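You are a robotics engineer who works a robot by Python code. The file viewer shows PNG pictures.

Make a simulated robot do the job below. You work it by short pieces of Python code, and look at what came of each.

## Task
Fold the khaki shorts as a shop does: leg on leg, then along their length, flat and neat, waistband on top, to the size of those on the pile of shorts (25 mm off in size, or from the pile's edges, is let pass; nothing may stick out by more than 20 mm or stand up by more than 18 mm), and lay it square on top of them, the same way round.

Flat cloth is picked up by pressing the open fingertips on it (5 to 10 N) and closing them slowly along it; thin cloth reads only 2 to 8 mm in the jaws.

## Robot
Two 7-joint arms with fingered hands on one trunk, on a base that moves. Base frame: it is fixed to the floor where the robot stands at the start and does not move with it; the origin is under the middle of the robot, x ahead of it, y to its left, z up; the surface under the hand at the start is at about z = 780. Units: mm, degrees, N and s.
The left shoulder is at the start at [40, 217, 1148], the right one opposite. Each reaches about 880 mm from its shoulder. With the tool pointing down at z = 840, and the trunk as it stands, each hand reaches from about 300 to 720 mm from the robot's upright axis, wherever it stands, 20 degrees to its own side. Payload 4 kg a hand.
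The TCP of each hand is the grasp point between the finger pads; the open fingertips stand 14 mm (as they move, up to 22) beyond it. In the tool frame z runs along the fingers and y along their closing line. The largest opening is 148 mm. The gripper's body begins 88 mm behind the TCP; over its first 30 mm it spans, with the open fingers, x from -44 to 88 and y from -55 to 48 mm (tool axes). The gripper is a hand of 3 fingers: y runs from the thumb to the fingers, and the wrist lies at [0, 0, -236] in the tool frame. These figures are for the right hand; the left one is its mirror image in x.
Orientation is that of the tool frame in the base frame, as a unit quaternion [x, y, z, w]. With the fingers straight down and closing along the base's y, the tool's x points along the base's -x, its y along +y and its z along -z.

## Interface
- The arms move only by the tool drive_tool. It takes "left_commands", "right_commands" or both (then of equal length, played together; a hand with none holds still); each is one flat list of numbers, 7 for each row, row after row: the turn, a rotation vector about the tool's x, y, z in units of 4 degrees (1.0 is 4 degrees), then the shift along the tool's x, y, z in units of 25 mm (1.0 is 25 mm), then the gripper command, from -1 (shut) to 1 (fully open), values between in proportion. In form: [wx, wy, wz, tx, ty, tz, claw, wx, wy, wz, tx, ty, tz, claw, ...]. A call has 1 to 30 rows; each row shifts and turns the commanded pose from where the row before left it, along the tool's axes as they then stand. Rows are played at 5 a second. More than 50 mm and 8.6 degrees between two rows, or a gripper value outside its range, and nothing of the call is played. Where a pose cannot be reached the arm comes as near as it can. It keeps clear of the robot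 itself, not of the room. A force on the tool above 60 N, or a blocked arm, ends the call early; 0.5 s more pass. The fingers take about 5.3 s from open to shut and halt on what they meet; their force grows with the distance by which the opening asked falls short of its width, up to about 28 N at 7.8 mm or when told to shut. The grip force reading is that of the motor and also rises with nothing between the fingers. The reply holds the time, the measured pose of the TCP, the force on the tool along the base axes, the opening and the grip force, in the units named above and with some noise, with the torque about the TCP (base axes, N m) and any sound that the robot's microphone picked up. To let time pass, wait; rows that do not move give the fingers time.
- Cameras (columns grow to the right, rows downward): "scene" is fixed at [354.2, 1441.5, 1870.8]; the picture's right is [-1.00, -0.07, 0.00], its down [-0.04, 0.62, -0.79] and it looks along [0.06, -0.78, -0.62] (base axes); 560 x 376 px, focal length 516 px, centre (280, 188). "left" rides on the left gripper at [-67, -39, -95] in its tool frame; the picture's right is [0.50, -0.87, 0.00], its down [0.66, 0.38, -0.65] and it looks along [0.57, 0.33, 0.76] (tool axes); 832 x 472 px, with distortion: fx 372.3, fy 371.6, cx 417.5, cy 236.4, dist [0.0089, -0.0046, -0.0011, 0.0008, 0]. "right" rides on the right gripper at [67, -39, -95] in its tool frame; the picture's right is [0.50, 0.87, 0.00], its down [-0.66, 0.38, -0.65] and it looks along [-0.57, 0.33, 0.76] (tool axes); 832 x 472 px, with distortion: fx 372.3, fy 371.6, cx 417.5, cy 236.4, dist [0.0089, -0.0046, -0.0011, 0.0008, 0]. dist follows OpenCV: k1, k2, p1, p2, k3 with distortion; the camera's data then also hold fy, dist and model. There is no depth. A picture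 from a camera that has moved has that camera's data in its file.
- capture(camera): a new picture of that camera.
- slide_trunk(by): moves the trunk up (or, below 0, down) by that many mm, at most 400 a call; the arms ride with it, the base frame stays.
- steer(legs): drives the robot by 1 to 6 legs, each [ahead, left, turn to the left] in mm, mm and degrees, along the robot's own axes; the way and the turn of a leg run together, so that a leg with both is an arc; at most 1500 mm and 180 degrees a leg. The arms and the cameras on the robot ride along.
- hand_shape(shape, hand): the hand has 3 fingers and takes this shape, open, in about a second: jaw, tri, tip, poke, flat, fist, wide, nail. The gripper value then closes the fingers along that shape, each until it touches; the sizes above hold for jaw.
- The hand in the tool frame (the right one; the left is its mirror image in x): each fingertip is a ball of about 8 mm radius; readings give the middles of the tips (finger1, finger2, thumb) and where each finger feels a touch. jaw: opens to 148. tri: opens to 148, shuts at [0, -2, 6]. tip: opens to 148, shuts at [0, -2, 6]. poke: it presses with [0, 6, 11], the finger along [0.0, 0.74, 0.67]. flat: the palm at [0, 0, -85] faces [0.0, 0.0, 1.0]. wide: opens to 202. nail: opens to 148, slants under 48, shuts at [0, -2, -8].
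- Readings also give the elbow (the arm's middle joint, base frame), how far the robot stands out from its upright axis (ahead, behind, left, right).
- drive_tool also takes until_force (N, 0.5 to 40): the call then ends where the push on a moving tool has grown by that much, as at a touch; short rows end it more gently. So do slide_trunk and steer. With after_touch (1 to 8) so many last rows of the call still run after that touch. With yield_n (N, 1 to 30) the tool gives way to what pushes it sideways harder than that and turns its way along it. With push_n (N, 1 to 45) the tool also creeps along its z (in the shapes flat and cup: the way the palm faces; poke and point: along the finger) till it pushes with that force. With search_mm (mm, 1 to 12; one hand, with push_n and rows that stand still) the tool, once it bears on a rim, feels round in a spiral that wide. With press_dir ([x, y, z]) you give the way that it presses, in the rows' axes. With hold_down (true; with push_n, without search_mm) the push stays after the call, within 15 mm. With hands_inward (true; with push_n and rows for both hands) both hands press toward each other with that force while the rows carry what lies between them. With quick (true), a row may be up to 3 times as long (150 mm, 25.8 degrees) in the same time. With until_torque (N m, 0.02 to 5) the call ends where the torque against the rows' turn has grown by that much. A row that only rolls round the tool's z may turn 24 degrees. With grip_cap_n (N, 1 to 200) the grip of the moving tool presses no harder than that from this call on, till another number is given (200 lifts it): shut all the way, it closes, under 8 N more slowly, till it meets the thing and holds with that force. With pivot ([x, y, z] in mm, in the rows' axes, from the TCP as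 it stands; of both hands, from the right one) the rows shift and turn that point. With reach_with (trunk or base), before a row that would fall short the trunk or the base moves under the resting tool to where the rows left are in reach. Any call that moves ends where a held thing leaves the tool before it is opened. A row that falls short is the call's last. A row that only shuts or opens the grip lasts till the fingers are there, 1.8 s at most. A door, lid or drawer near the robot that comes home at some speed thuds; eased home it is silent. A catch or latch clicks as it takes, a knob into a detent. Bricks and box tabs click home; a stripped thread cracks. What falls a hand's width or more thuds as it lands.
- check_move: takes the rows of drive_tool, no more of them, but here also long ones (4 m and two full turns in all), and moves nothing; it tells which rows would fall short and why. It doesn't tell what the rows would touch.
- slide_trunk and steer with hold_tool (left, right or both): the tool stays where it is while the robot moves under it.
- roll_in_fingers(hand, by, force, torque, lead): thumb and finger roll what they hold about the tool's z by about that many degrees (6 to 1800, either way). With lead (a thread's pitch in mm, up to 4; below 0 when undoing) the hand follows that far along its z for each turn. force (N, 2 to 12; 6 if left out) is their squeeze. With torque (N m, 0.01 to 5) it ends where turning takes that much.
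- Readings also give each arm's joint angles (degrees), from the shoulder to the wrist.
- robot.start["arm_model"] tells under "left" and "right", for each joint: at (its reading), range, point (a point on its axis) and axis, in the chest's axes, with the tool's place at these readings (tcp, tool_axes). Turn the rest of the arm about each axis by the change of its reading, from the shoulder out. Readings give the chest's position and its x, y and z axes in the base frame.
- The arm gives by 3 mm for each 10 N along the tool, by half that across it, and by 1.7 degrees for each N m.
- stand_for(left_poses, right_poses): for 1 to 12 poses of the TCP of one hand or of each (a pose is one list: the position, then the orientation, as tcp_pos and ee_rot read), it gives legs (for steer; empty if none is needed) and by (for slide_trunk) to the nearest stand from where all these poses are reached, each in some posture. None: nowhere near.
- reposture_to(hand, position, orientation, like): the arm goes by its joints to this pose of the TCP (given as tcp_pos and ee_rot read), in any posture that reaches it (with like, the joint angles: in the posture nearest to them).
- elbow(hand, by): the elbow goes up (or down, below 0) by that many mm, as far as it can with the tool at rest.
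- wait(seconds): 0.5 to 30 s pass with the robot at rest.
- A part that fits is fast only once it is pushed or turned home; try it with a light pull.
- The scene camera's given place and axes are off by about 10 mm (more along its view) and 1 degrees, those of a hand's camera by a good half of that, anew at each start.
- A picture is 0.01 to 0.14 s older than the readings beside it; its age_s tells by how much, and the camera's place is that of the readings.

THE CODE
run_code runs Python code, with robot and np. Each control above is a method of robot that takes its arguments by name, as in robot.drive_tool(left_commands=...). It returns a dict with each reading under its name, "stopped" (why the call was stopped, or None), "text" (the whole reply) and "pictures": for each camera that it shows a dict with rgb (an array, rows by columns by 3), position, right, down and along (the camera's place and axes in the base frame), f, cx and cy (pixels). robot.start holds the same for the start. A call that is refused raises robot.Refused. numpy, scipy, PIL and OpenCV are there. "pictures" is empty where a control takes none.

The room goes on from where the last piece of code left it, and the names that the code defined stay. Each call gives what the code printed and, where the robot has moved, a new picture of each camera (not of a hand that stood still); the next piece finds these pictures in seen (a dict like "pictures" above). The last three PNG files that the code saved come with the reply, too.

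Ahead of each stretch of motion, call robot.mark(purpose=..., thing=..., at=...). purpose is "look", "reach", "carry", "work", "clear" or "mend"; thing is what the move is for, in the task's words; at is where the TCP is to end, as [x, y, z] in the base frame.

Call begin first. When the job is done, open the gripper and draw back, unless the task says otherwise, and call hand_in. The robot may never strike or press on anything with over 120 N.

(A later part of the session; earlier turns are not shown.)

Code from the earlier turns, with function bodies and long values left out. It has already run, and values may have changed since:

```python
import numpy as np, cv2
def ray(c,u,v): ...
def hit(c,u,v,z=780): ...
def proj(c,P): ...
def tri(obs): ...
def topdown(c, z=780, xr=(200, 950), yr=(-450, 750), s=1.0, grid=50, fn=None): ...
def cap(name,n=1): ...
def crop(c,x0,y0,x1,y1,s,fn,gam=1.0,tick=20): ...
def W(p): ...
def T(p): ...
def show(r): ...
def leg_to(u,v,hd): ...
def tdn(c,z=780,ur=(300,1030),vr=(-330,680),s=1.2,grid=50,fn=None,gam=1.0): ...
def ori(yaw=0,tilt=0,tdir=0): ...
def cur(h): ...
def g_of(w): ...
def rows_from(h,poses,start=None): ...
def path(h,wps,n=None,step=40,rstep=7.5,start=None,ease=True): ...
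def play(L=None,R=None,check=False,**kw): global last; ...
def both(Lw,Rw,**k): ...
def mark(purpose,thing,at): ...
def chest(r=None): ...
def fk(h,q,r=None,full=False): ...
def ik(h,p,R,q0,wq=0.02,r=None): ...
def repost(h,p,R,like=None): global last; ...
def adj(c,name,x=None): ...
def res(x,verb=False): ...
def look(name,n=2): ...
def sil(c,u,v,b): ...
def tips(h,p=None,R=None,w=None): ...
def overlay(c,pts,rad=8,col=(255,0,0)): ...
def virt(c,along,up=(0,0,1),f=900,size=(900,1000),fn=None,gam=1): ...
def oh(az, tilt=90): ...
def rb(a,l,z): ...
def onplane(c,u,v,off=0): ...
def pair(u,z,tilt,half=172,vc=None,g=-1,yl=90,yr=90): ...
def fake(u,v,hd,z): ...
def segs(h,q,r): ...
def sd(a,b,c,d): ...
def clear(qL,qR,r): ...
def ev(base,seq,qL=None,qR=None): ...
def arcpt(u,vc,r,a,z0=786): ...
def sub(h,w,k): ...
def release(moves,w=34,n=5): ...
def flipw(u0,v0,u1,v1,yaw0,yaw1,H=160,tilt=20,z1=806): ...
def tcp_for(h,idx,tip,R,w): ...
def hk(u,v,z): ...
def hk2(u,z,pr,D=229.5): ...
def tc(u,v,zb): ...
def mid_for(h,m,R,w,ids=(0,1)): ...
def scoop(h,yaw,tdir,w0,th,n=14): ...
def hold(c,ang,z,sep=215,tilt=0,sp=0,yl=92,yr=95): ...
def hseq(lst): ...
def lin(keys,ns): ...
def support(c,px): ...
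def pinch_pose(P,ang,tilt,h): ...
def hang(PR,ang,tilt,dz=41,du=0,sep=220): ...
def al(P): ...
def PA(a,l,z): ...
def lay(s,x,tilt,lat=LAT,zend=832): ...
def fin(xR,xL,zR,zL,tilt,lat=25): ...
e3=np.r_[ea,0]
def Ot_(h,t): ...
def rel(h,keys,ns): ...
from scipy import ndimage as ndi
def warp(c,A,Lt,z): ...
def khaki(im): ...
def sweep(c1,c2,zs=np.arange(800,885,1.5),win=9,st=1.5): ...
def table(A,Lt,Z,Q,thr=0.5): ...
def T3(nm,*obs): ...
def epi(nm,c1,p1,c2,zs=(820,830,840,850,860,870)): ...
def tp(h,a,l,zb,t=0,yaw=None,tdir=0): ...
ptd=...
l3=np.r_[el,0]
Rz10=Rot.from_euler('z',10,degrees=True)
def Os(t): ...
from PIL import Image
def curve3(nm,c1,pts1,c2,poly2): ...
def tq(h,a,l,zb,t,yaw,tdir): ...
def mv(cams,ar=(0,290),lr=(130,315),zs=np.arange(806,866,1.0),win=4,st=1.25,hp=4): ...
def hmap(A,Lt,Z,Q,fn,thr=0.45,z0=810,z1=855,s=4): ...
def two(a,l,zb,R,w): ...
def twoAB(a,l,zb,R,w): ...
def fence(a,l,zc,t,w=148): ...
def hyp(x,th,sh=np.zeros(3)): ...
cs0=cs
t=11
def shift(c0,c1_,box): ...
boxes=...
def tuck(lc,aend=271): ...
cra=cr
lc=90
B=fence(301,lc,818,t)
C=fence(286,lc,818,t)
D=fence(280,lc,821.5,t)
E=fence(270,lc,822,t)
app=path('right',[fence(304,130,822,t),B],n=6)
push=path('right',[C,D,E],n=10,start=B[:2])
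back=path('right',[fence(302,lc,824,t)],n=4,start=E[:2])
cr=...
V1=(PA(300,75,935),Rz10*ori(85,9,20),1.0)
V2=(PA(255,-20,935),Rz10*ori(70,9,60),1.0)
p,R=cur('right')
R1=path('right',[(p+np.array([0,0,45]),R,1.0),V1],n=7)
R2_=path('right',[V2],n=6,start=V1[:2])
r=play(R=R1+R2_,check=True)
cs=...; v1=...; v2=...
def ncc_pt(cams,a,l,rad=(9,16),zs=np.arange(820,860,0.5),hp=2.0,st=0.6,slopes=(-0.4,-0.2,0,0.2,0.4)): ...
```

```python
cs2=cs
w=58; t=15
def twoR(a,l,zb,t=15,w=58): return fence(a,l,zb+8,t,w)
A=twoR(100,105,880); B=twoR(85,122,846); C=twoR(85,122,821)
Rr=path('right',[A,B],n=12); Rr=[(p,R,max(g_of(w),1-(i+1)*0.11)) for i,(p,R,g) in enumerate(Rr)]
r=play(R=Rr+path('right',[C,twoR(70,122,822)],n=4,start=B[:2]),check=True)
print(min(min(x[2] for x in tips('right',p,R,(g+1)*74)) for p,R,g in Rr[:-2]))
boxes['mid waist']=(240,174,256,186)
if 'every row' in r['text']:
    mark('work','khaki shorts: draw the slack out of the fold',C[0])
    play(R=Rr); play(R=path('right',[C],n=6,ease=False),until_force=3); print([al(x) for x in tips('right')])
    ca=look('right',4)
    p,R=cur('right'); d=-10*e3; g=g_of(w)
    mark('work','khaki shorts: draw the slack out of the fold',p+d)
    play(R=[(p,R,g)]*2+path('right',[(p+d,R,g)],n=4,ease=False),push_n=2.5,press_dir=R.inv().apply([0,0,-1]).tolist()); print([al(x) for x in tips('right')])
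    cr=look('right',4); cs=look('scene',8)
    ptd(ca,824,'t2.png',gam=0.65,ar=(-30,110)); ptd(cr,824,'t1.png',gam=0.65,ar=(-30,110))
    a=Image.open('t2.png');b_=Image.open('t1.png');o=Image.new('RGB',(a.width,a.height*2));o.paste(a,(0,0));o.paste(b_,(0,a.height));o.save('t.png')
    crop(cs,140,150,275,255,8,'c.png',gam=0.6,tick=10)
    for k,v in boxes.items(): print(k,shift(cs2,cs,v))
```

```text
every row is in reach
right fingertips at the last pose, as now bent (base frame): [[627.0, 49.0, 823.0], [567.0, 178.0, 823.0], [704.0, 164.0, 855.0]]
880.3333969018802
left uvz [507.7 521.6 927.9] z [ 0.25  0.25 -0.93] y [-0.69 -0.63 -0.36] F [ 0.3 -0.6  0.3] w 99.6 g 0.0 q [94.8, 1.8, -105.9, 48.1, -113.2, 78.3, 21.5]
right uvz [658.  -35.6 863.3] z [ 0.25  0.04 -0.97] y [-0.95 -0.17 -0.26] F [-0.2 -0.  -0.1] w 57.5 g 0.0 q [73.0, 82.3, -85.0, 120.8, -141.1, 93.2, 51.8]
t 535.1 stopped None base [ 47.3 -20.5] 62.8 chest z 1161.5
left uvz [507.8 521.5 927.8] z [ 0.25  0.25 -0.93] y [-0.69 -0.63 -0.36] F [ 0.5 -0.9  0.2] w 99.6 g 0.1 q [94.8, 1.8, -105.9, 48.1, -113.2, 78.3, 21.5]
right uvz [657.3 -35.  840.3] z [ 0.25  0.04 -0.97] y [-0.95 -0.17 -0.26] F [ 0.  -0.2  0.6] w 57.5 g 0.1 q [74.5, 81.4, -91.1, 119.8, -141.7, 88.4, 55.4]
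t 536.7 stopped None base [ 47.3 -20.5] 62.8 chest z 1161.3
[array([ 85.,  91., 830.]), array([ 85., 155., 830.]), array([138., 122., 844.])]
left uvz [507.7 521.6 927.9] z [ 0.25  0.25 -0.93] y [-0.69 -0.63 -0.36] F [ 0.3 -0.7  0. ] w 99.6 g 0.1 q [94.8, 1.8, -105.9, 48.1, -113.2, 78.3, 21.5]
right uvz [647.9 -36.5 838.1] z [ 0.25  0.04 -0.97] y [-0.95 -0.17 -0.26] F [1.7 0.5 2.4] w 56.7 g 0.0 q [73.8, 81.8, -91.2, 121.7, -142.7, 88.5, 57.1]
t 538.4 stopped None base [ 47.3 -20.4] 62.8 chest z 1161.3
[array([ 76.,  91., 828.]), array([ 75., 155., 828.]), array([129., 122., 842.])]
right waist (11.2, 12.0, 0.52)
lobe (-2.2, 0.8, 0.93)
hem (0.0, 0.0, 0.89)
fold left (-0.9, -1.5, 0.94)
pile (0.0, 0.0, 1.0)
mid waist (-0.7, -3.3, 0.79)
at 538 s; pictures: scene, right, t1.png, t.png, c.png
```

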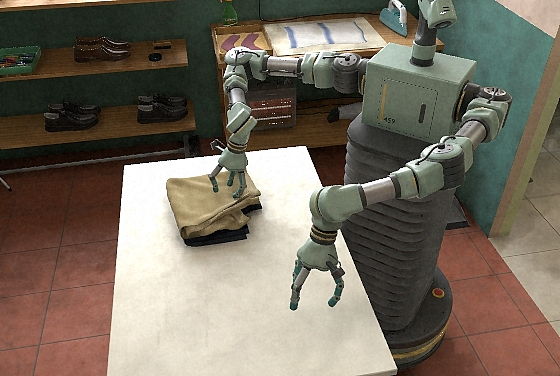

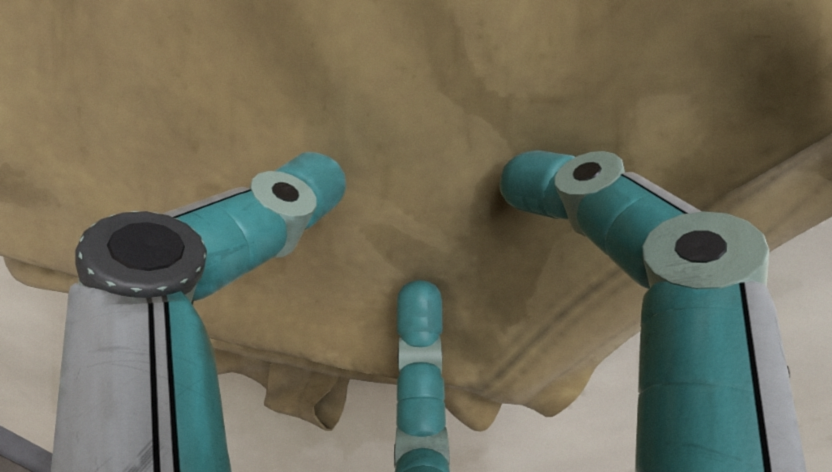

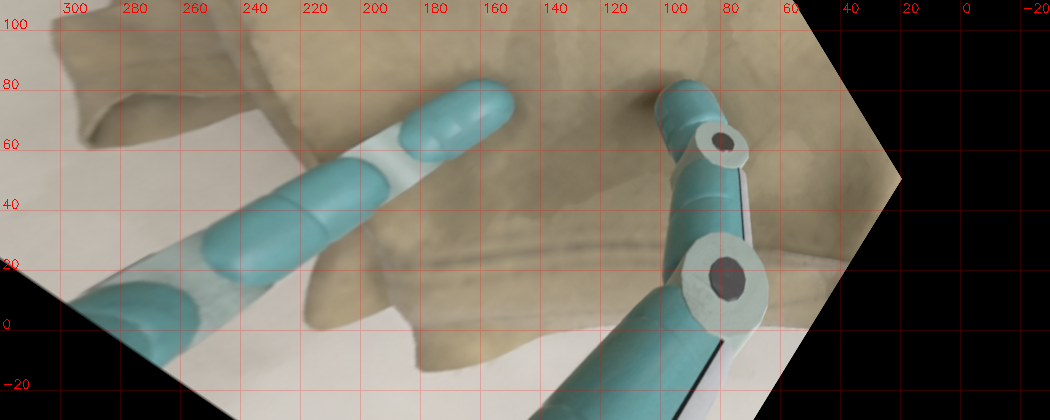

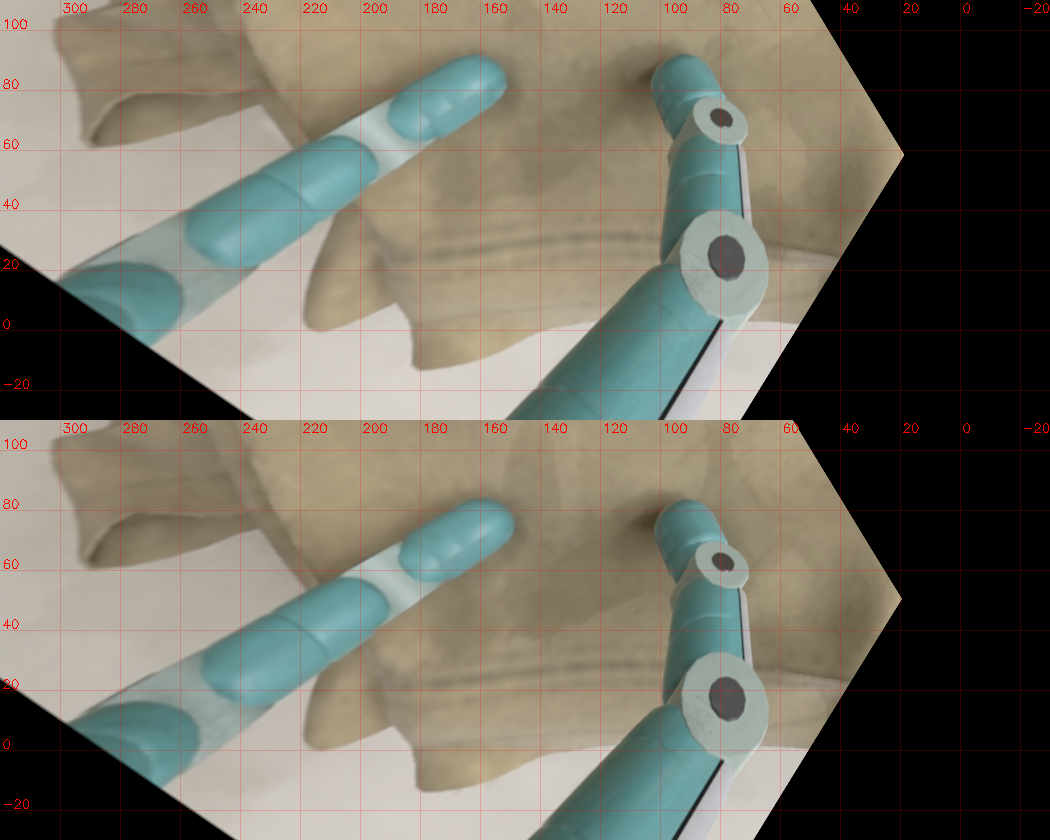

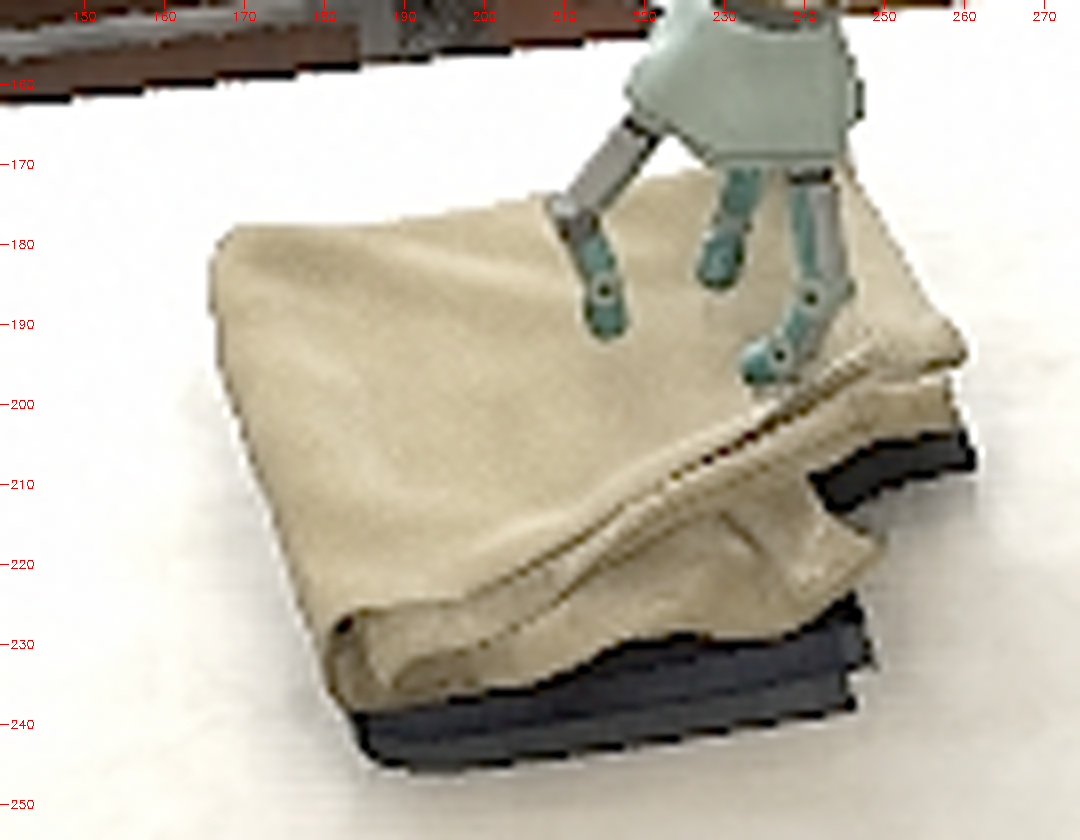

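```python
p,R=cur('right')
V2=(PA(215,25,925),Rz10*ori(75,9,40),g_of(110)); V1=(PA(290,105,915),Rz10*ori(88,10,10),g_of(110))
R1=path('right',[(p+np.array([0,0,35]),R,g_of(70)),V2],n=10); R2_=path('right',[V1],n=5,start=V2[:2]); R2_=[(p,R,g_of(110)) for p,R,g in R2_]
r=play(R=R1+R2_,check=True)
if 'every row' in r['text']:
    mark('reach','khaki shorts: crest of the fold',V1[0])
    play(R=R1); v2=look('right',8)
    play(R=R2_); v1=look('right',8); cs=look('scene',8)
    print(al(v1['position']),al(v2['position']))
    ptd(v1,830,'t1.png',gam=0.7); ptd(v2,830,'t2.png',gam=0.7)
    for k,v in boxes.items(): print(k,shift(cs2,cs,v))
    crop(cs,140,150,275,255,8,'c.png',gam=0.6,tick=10)
    for a in (268,258,248,235,190):
        print(a,' '.join('%d:%.0f(%.2f)'%(l,*ncc_pt([v1,v2],a,l)) for l in (230,200,170,140,110,80,50,25)))
```

```text
every row is in reach
right fingertips at the last pose, as now bent (base frame): [[819.0, 165.0, 904.0], [794.0, 223.0, 907.0], [857.0, 215.0, 915.0]]
left uvz [507.7 521.7 927.8] z [ 0.25  0.25 -0.93] y [-0.69 -0.63 -0.36] F [ 0.3 -0.1  0.6] w 99.6 g 0.0 q [94.8, 1.9, -105.9, 48.3, -113.2, 78.3, 21.5]
right uvz [ 785.8 -111.2  923.9] z [ 0.1   0.13 -0.99] y [-0.99  0.09 -0.09] F [-0.5 -1.1  0.4] w 109.1 g 0.0 q [81.5, 83.8, -80.6, 83.1, -120.0, 97.5, 22.1]
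t 540.9 stopped None base [ 47.3 -20.5] 62.8 chest z 1161.3
left uvz [507.9 521.9 927.8] z [ 0.25  0.25 -0.93] y [-0.69 -0.63 -0.36] F [-0.4  0.1  1.1] w 99.6 g 0.1 q [94.9, 2.0, -105.9, 48.5, -113.3, 78.3, 21.7]
right uvz [847.4 -19.3 914.7] z [ 0.16  0.05 -0.99] y [-0.98 -0.13 -0.17] F [-0.2 -0.6  0.3] w 109.1 g 0.1 q [86.9, 65.1, -86.9, 63.9, -125.6, 96.7, 9.7]
t 543.0 stopped None base [ 47.3 -20.5] 62.8 chest z 1161.0
[ 316.   34. 1013.] [ 229.  -61. 1011.]
right waist (0.0, 0.0, 0.98)
lobe (-2.3, 1.4, 0.95)
hem (0.0, 0.0, 0.94)
fold left (-0.6, -1.2, 0.95)
pile (0.0, 0.0, 1.0)
mid waist (-1.3, 5.8, 0.97)
268 230:839(0.71) 200:843(0.33) 170:842(0.43) 140:840(0.38) 110:840(0.40) 80:840(0.57) 50:842(0.44) 25:828(0.14)
258 230:840(0.39) 200:844(0.41) 170:844(0.66) 140:842(0.51) 110:842(0.57) 80:840(0.56) 50:842(0.61) 25:859(0.18)
248 230:860(0.32) 200:842(0.34) 170:842(0.65) 140:840(0.57) 110:839(0.53) 80:836(0.31) 50:838(0.45) 25:860(0.13)
235 230:852(0.34) 200:836(0.46) 170:834(0.65) 140:833(0.69) 110:832(0.38) 80:832(0.22) 50:842(0.21) 25:845(0.17)
190 230:837(0.19) 200:829(0.76) 170:828(0.75) 140:830(0.68) 110:830(0.62) 80:833(0.30) 50:826(0.19) 25:828(0.20)
at 543 s; pictures: scene, right, t1.png, t2.png, c.png
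```

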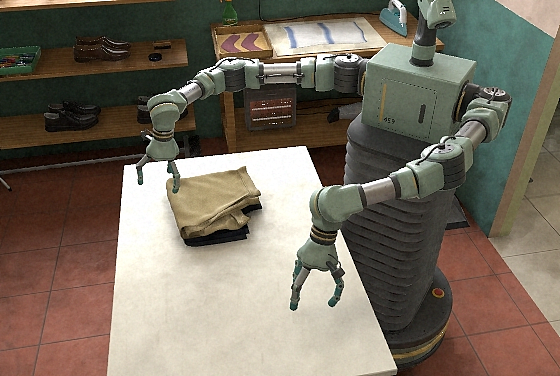

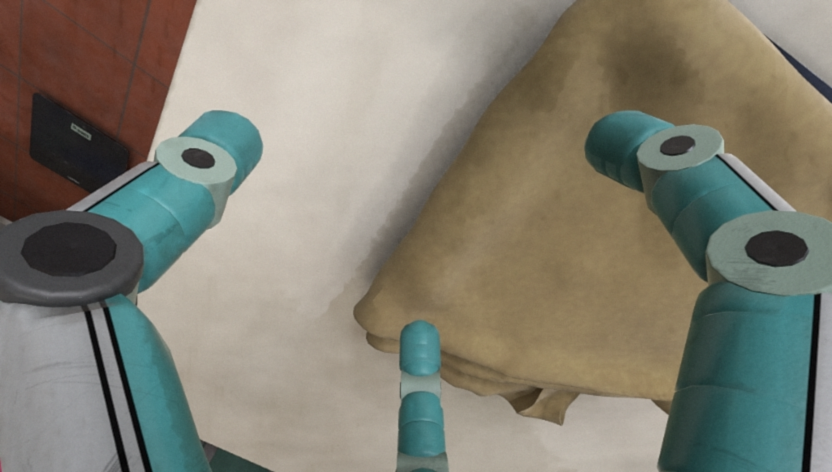

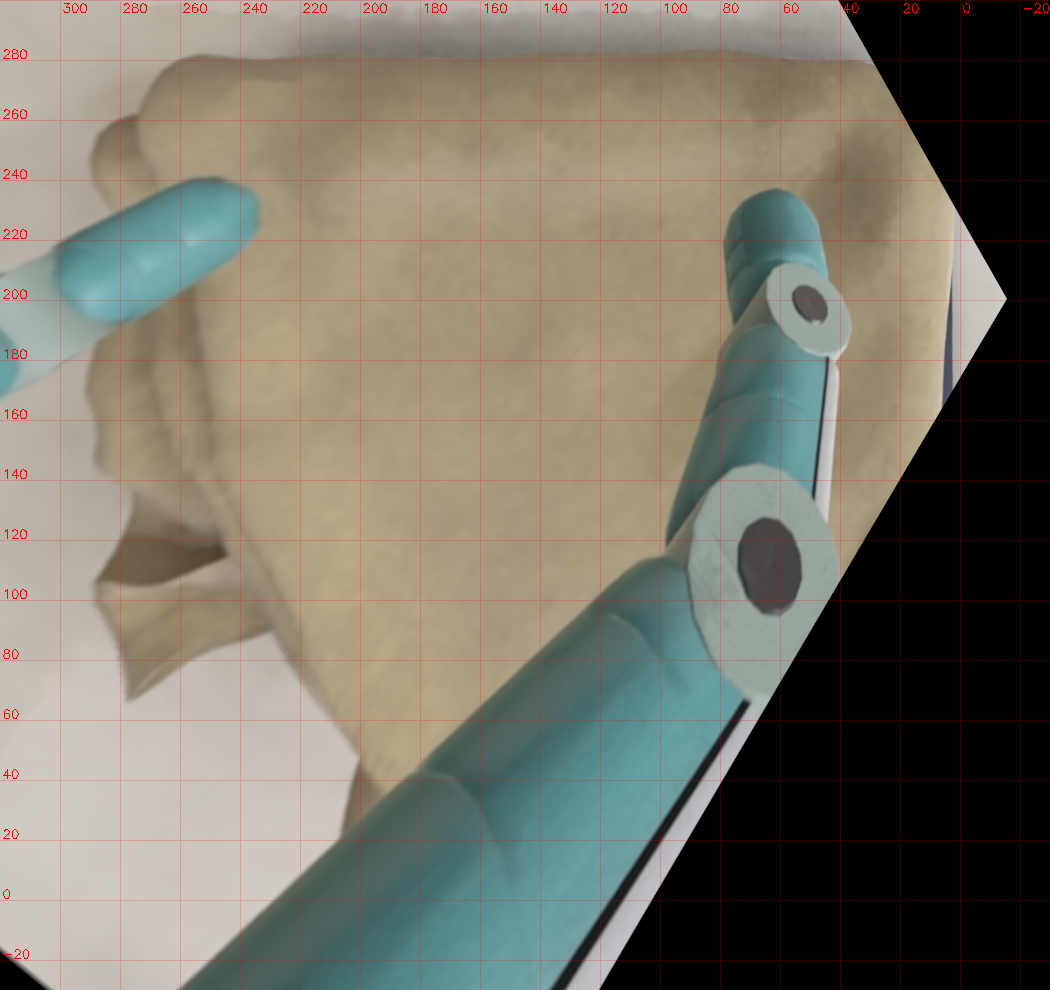

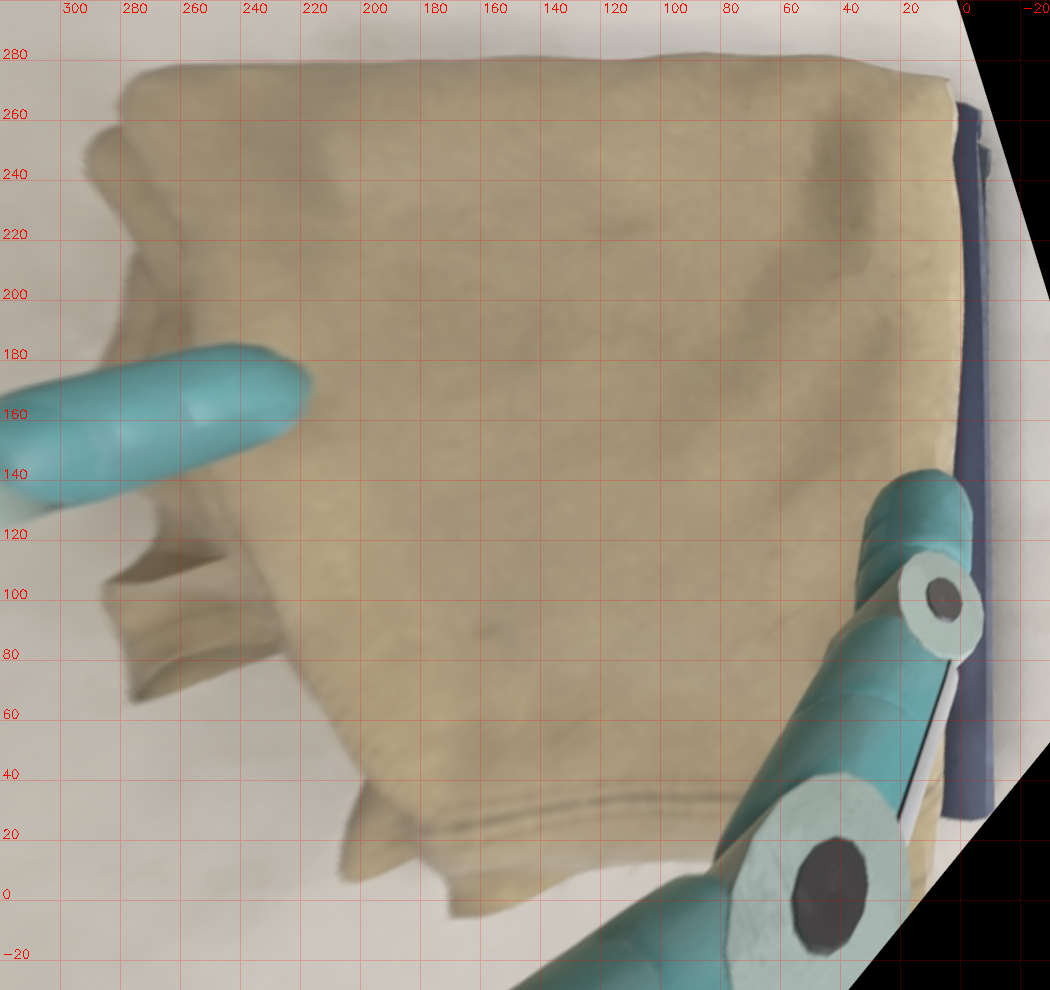

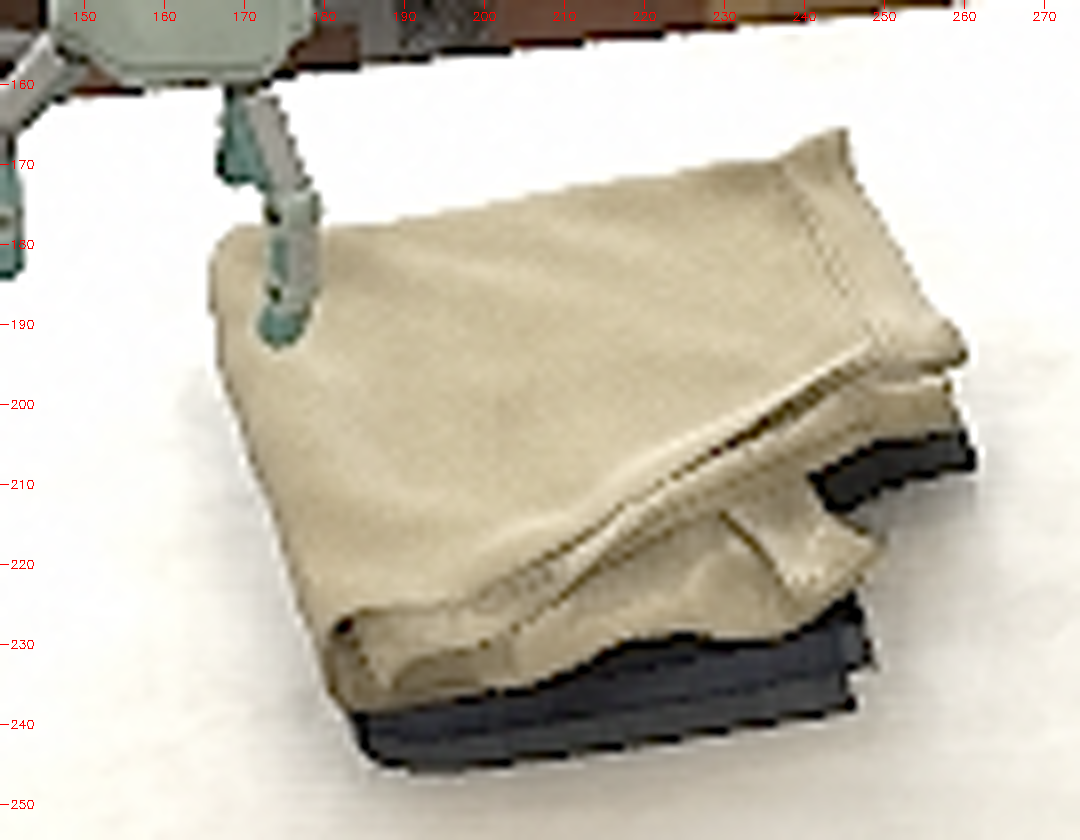

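```python
cs3=cs; v1o,v2o=v1,v2
t=11
A=fence(261,112,866,t); C=fence(259,112,826,t)
Rr=path('right',[A],n=6); Rr=[(p,R,1.0) for p,R,g in Rr]
r=play(R=Rr+path('right',[C],n=6,start=A[:2]),check=True)
if 'every row' in r['text']:
    mark('work','khaki shorts: press the fold flat',C[0])
    play(R=Rr); play(R=path('right',[C],n=8,ease=False),until_force=7); print([al(x) for x in tips('right')])
    cs=look('scene',4); crop(cs,140,150,275,255,8,'c1.png',gam=0.6,tick=10)
    U=fence(262,150,880,t,110)
    p,R=cur('right')
    play(R=path('right',[(p+np.array([0,0,35]),R,1.0),(V1[0],V1[1],1.0)],n=7))
    v1=look('right',8); cs=look('scene',8)
    ptd(v1o,830,'t2.png',gam=0.65,ar=(160,300)); ptd(v1,830,'t1.png',gam=0.65,ar=(160,300))
    a=Image.open('t2.png');b_=Image.open('t1.png');o=Image.new('RGB',(a.width,a.height*2));o.paste(a,(0,0));o.paste(b_,(0,a.height));o.save('t.png')
    crop(cs,140,150,275,255,8,'c.png',gam=0.6,tick=10)
    for k,v in boxes.items(): print(k,shift(cs3,cs,v))
```

```text
every row is in reach
right fingertips at the last pose, as now bent (base frame): [[822.0, 147.0, 828.0], [776.0, 246.0, 828.0], [883.0, 237.0, 846.0]]
left uvz [508.  521.7 927.8] z [ 0.25  0.25 -0.93] y [-0.69 -0.63 -0.36] F [-0.2 -0.1  0.5] w 99.6 g 0.1 q [94.9, 2.0, -105.9, 48.5, -113.3, 78.3, 21.7]
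right uvz [853.9 -10.4 879. ] z [ 0.19  0.03 -0.98] y [-0.97 -0.17 -0.19] F [ 0.7 -0.7  0.6] w 146.9 g 0.1 q [82.4, 62.7, -86.5, 61.5, -125.3, 91.1, 10.5]
t 544.7 stopped None base [ 47.3 -20.5] 62.8 chest z 1161.0
left uvz [507.5 521.7 928. ] z [ 0.25  0.25 -0.93] y [-0.69 -0.63 -0.36] F [0.1 0.2 0.8] w 99.6 g 0.2 q [94.9, 1.9, -106.0, 48.4, -113.3, 78.4, 21.6]
right uvz [852.9 -10.9 842.1] z [ 0.18  0.03 -0.98] y [-0.97 -0.18 -0.19] F [-0.1  0.9  4.8] w 147.7 g 0.1 q [77.4, 61.6, -85.4, 59.5, -123.5, 86.0, 12.0]
t 547.0 stopped None base [ 47.3 -20.5] 62.8 chest z 1161.0
[array([260.,  41., 829.]), array([258., 183., 828.]), array([380., 113., 851.])]
left uvz [507.9 521.7 927.8] z [ 0.25  0.25 -0.93] y [-0.69 -0.63 -0.36] F [-0.4  0.1  0.4] w 99.6 g 0.1 q [94.9, 1.9, -105.9, 48.4, -113.3, 78.3, 21.6]
right uvz [845.6 -19.4 913.3] z [ 0.17  0.06 -0.98] y [-0.98 -0.14 -0.17] F [-0.4  0.6 -0.8] w 148.0 g 0.0 q [86.1, 65.8, -86.0, 65.0, -125.5, 96.1, 10.2]
t 548.9 stopped None base [ 47.3 -20.5] 62.8 chest z 1161.0
right waist (0.0, 0.0, 1.0)
lobe (0.0, 0.0, 1.0)
hem (0.0, 0.0, 0.93)
fold left (0.4, 0.3, 0.99)
pile (0.0, 0.0, 1.0)
mid waist (0.0, 0.0, 1.0)
at 549 s; pictures: scene, right, t1.png, t.png, c.png
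```

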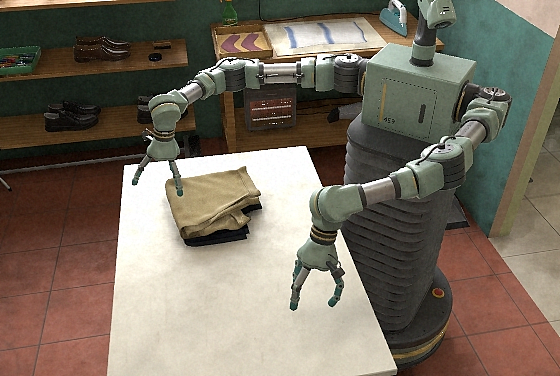

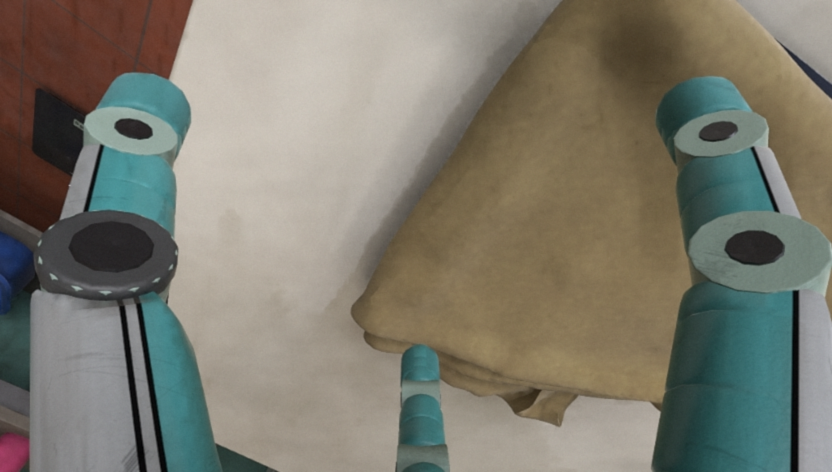

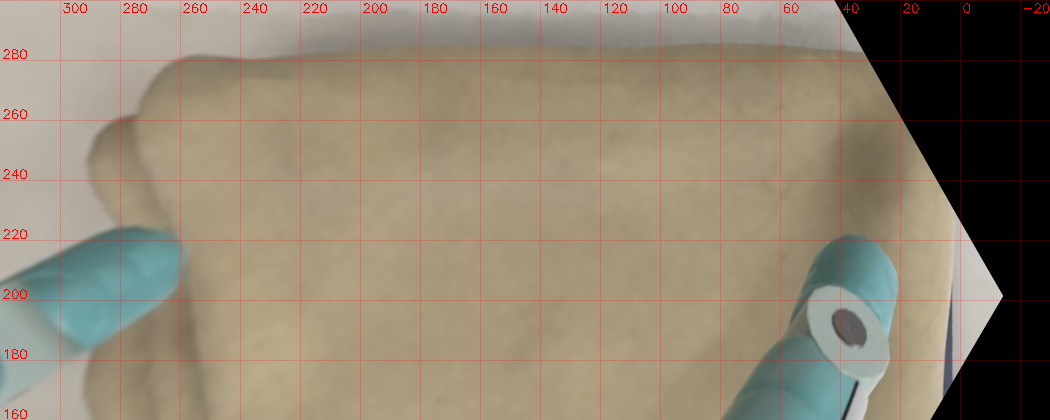

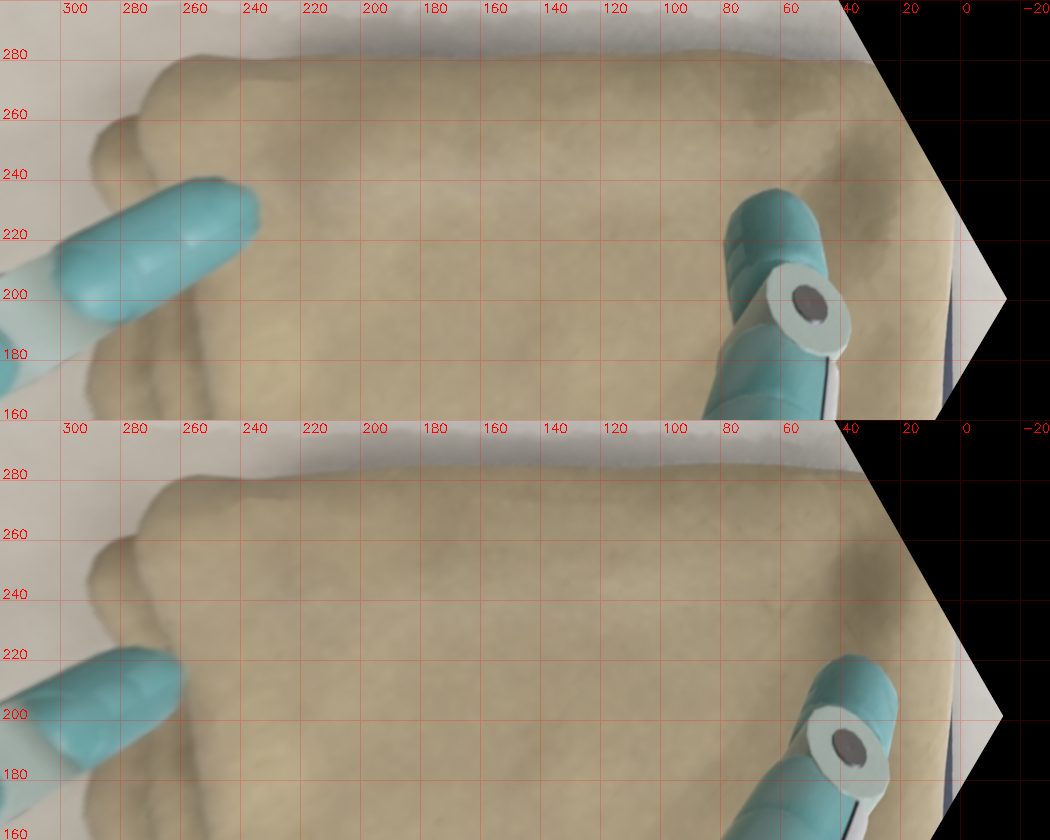

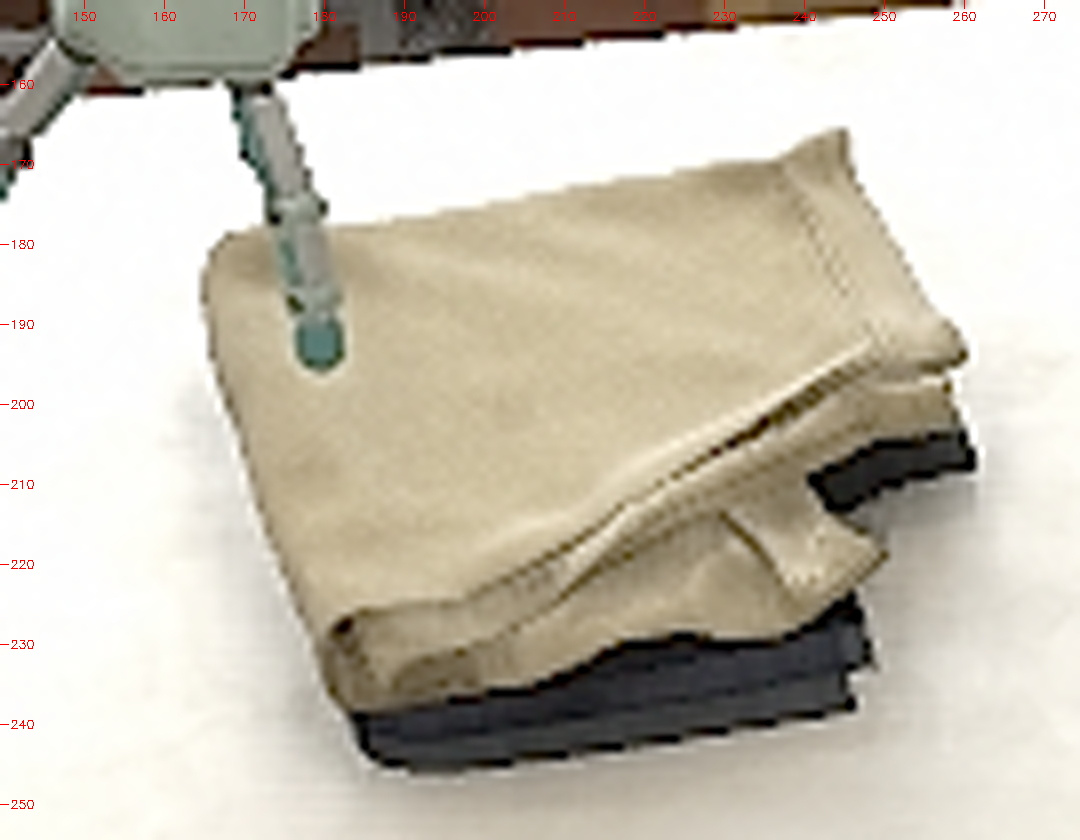

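```python
cs4=cs
w=52; Rp=Rz10*ori(88,11,118)
def twoTB(a,l,zb): return (mid_for('right',PA(a,l,zb+8),Rp,w,ids=(0,2)),Rp,g_of(w))
print([al(x) for x in tips('right',twoTB(116,224,822)[0],Rp,w)])
M=(PA(225,150,915),Rz10*ori(88,6,60),g_of(110)); A=twoTB(116,222,862); C=twoTB(116,224,820)
R1=path('right',[M],n=5); R2_=path('right',[(A[0]+np.array([25,-15,22]),Rp,g_of(65)),A],n=9,start=M[:2]); R2_=[(p,R,g_of(110-58*(i+1)/9)) for i,(p,R,g) in enumerate(R2_)]
r=play(R=R1+R2_+path('right',[C],n=3,start=A[:2]),check=True)
if 'every row' in r['text']:
    mark('reach','khaki shorts: side ridge',A[0])
    play(R=R1); v2=look('right',8); print(al(v2['position']))
    play(R=R2_); print([al(x) for x in tips('right')]); rb=look('right',5); cs=look('scene',6)
    for a in (270,260,250,235,190):
        print(a,' '.join('%d:%.0f(%.2f)'%(l,*ncc_pt([v1,v2],a,l)) for l in (250,225,200,170,140,110,80)))
    ptd(rb,835,'t1.png',gam=0.65,ar=(-30,260),lr=(100,320),s=4)
    crop(cs,140,150,275,255,8,'c.png',gam=0.6,tick=10)
```

```text
[array([ 92., 239., 835.]), array([ 89., 182., 825.]), array([140., 209., 825.])]
every row is in reach
right fingertips at the last pose, as now bent (base frame): [[602.0, 138.0, 817.0], [549.0, 267.0, 841.0], [689.0, 251.0, 818.0]]
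left uvz [508.  521.6 927.8] z [ 0.25  0.25 -0.93] y [-0.69 -0.63 -0.36] F [ 0.2 -0.3  0.5] w 99.6 g 0.1 q [94.9, 1.9, -105.9, 48.4, -113.3, 78.3, 21.6]
right uvz [774.9  13.4 914.9] z [ 0.04  0.1  -0.99] y [-0.99 -0.13 -0.05] F [ 0.1 -0.1 -0.4] w 101.8 g 0.1 q [85.5, 67.5, -84.8, 77.5, -122.7, 101.9, 18.4]
t 550.5 stopped None base [ 47.3 -20.5] 62.8 chest z 1161.0
[ 261.   73. 1004.]
left uvz [507.9 521.5 927.8] z [ 0.25  0.25 -0.93] y [-0.69 -0.63 -0.36] F [-0.5 -0.7  0.5] w 99.6 g 0.1 q [94.9, 1.9, -106.0, 48.3, -113.3, 78.4, 21.6]
right uvz [649.   49.3 874.6] z [-0.12  0.15 -0.98] y [-0.98 -0.15  0.1 ] F [0.  0.1 0.1] w 50.5 g 0.0 q [75.4, 70.5, -80.5, 99.6, -115.6, 95.2, 38.7]
t 553.1 stopped None base [ 47.3 -20.5] 62.8 chest z 1161.0
[array([ 89., 180., 865.]), array([ 92., 236., 874.]), array([140., 206., 865.])]
code190:10: RuntimeWarning: invalid value encountered in divide
  x=(ndi.gaussian_filter(im,0.7/st)-ndi.gaussian_filter(im,hp/st))[k:-k,k:-k]; x=x-x.mean(1,keepdims=True); f.append(x/np.linalg.norm(x))
270 250:835(0.78) 225:835(0.60) 200:839(0.52) 170:838(0.58) 140:838(0.55) 110:852(0.17) 80:859(0.03)
260 250:834(0.78) 225:854(0.58) 200:838(0.62) 170:838(0.58) 140:840(0.54) 110:836(0.17) 80:842(0.03)
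250 250:839(0.86) 225:838(0.62) 200:839(0.54) 170:838(0.55) 140:838(0.54) 110:860(0.14) 80:822(0.03)
235 250:835(0.82) 225:835(0.58) 200:836(0.54) 170:834(0.73) 140:833(0.71) 110:848(0.12) 80:850(0.14)
190 250:833(0.86) 225:840(0.65) 200:832(0.84) 170:831(0.80) 140:832(0.74) 110:832(0.66) 80:824(0.14)
at 553 s; pictures: scene, right, t1.png, c.png
```

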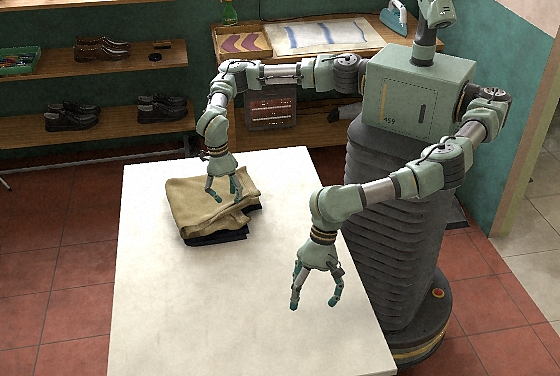

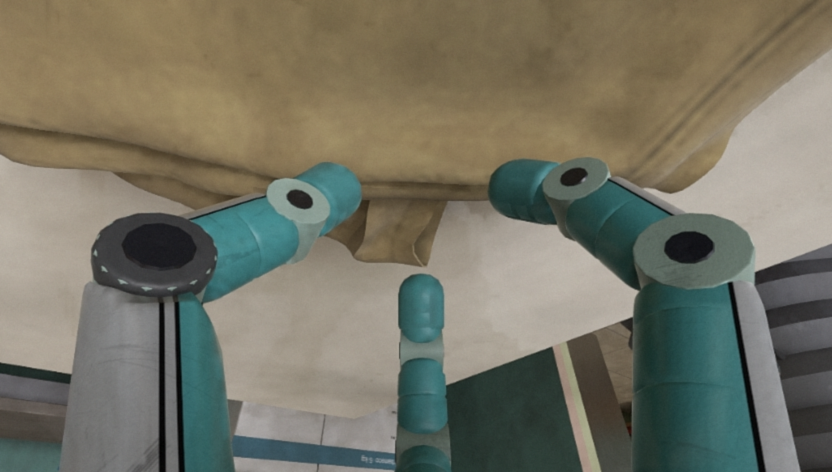

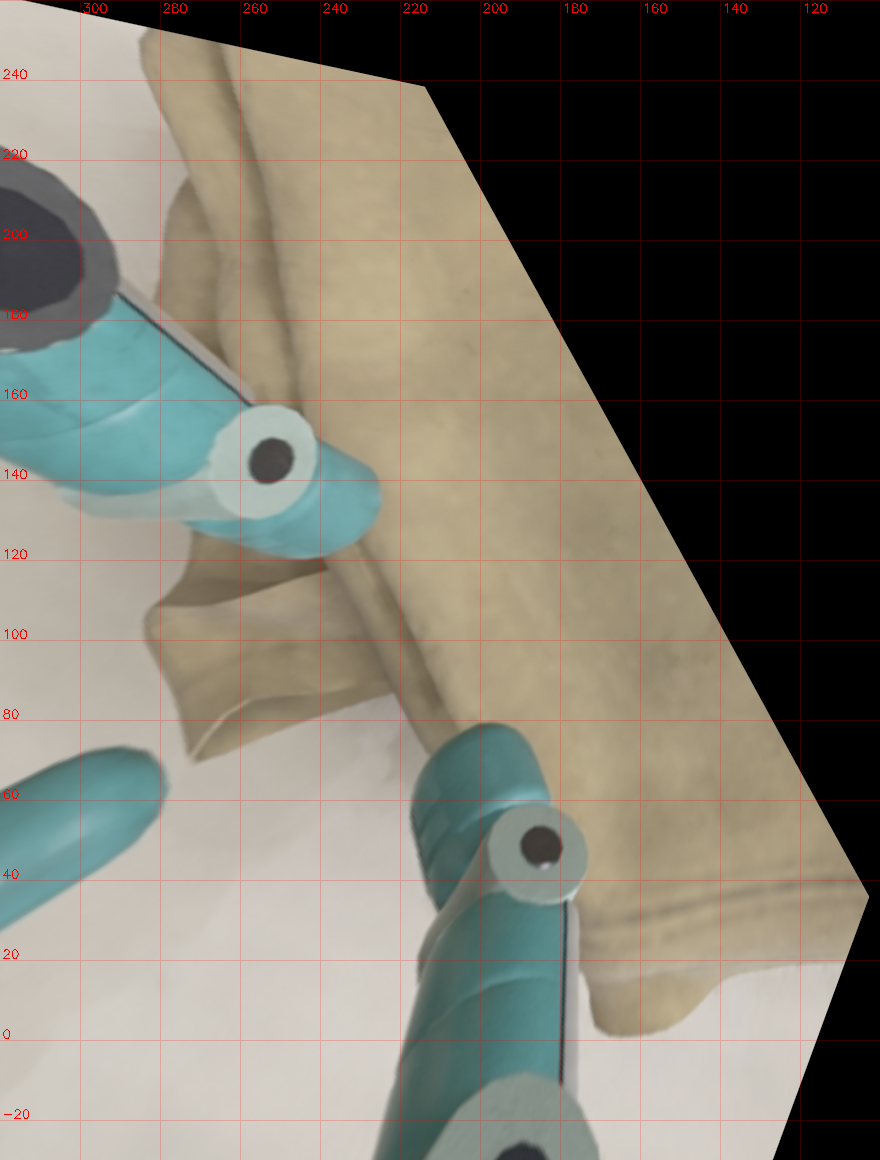

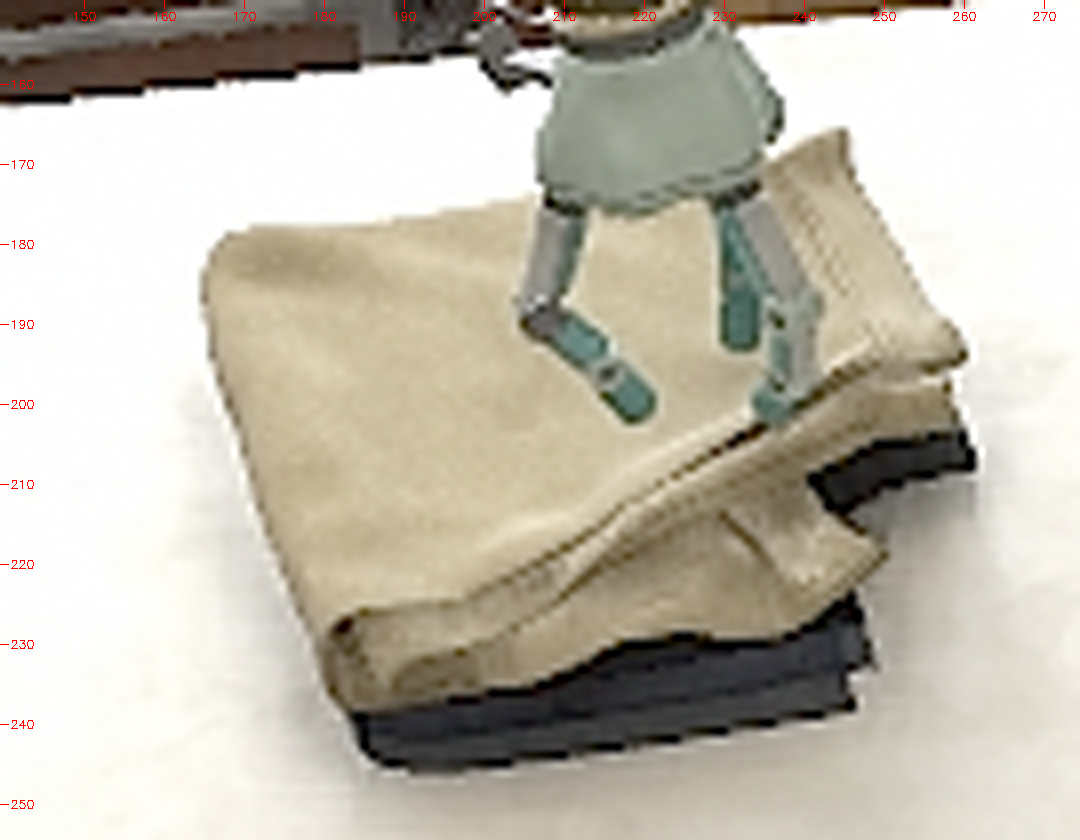

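```python
def twoTB(a,l,zb): return (mid_for('right',PA(a,l,zb+8),Rp,w,ids=(1,2)),Rp,g_of(w))
A=twoTB(114,220,848); C=twoTB(114,222,819)
print([al(x) for x in tips('right',C[0],Rp,w)])
R1=path('right',[A],n=4,ease=False)
r=play(R=R1+path('right',[C],n=3,start=A[:2]),check=True)
if 'every row' in r['text']:
    mark('work','khaki shorts: press the side ridge flat',C[0])
    play(R=R1); play(R=path('right',[C],n=7,ease=False),until_force=7); print([al(x) for x in tips('right')])
    cs=look('scene',4); crop(cs,140,150,275,255,8,'c1.png',gam=0.6,tick=10)
    p,R=cur('right'); U=(PA(120,215,925),Rz10*ori(88,5,118),g_of(100))
    mark('clear','khaki shorts',U[0])
    play(R=path('right',[(p+np.array([0,0,32]),R,g_of(w)),U],n=9))
    u1=look('right',8); cs=look('scene',8); print(al(u1['position']))
    ptd(u1,835,'t1.png',gam=0.65,ar=(-30,290),lr=(60,320),s=3)
    crop(cs,140,150,275,255,8,'c.png',gam=0.6,tick=10)
    for k,v in boxes.items(): print(k,shift(cs4,cs,v))
```

```text
[array([ 91., 266., 837.]), array([ 88., 208., 827.]), array([140., 236., 827.])]
every row is in reach
right fingertips at the last pose, as now bent (base frame): [[596.0, 209.0, 827.0], [575.0, 261.0, 836.0], [630.0, 255.0, 827.0]]
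left uvz [507.9 521.7 927.7] z [ 0.25  0.25 -0.93] y [-0.69 -0.63 -0.36] F [-0.4 -0.2  0.6] w 99.6 g 0.1 q [94.9, 1.9, -106.0, 48.4, -113.3, 78.4, 21.6]
right uvz [643.4  75.2 864.5] z [-0.12  0.15 -0.98] y [-0.98 -0.15  0.1 ] F [-0.6 -0.2  0.1] w 50.5 g 0.1 q [74.6, 66.8, -80.5, 98.3, -116.7, 94.3, 41.5]
t 554.4 stopped None base [ 47.3 -20.5] 62.8 chest z 1161.0
left uvz [507.7 521.6 928. ] z [ 0.25  0.25 -0.93] y [-0.69 -0.63 -0.36] F [-0.1 -0.7  0.7] w 99.6 g 0.0 q [94.9, 1.9, -106.0, 48.3, -113.3, 78.4, 21.6]
right uvz [643.1  77.6 837.4] z [-0.12  0.15 -0.98] y [-0.98 -0.15  0.09] F [-0.1  0.3  2.6] w 51.3 g 0.0 q [71.2, 65.7, -80.6, 96.9, -116.9, 90.4, 42.5]
t 556.4 stopped None base [ 47.3 -20.5] 62.8 chest z 1161.0
[array([ 88., 208., 828.]), array([ 91., 266., 839.]), array([139., 236., 828.])]
left uvz [507.8 521.6 927.9] z [ 0.25  0.25 -0.93] y [-0.69 -0.63 -0.36] F [ 0.4 -0.3  0.6] w 99.6 g 0.0 q [94.9, 1.9, -106.0, 48.4, -113.3, 78.4, 21.6]
right uvz [659.6  60.3 924.1] z [-0.05  0.07 -1.  ] y [-0.99 -0.14  0.04] F [ 0.   0.1 -0.8] w 98.3 g 0.1 q [85.0, 66.6, -83.0, 98.7, -123.1, 108.7, 36.9]
t 558.6 stopped None base [ 47.3 -20.5] 62.8 chest z 1161.0
[ 165.  141. 1011.]
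right waist (-0.5, -0.4, 0.96)
lobe (0.0, 0.0, 0.99)
hem (-0.1, -0.4, 0.89)
fold left (0.1, 0.4, 0.99)
pile (0.0, 0.0, 1.0)
mid waist (-0.9, 19.2, 0.88)
at 559 s; pictures: scene, right, c1.png, t1.png, c.png
```

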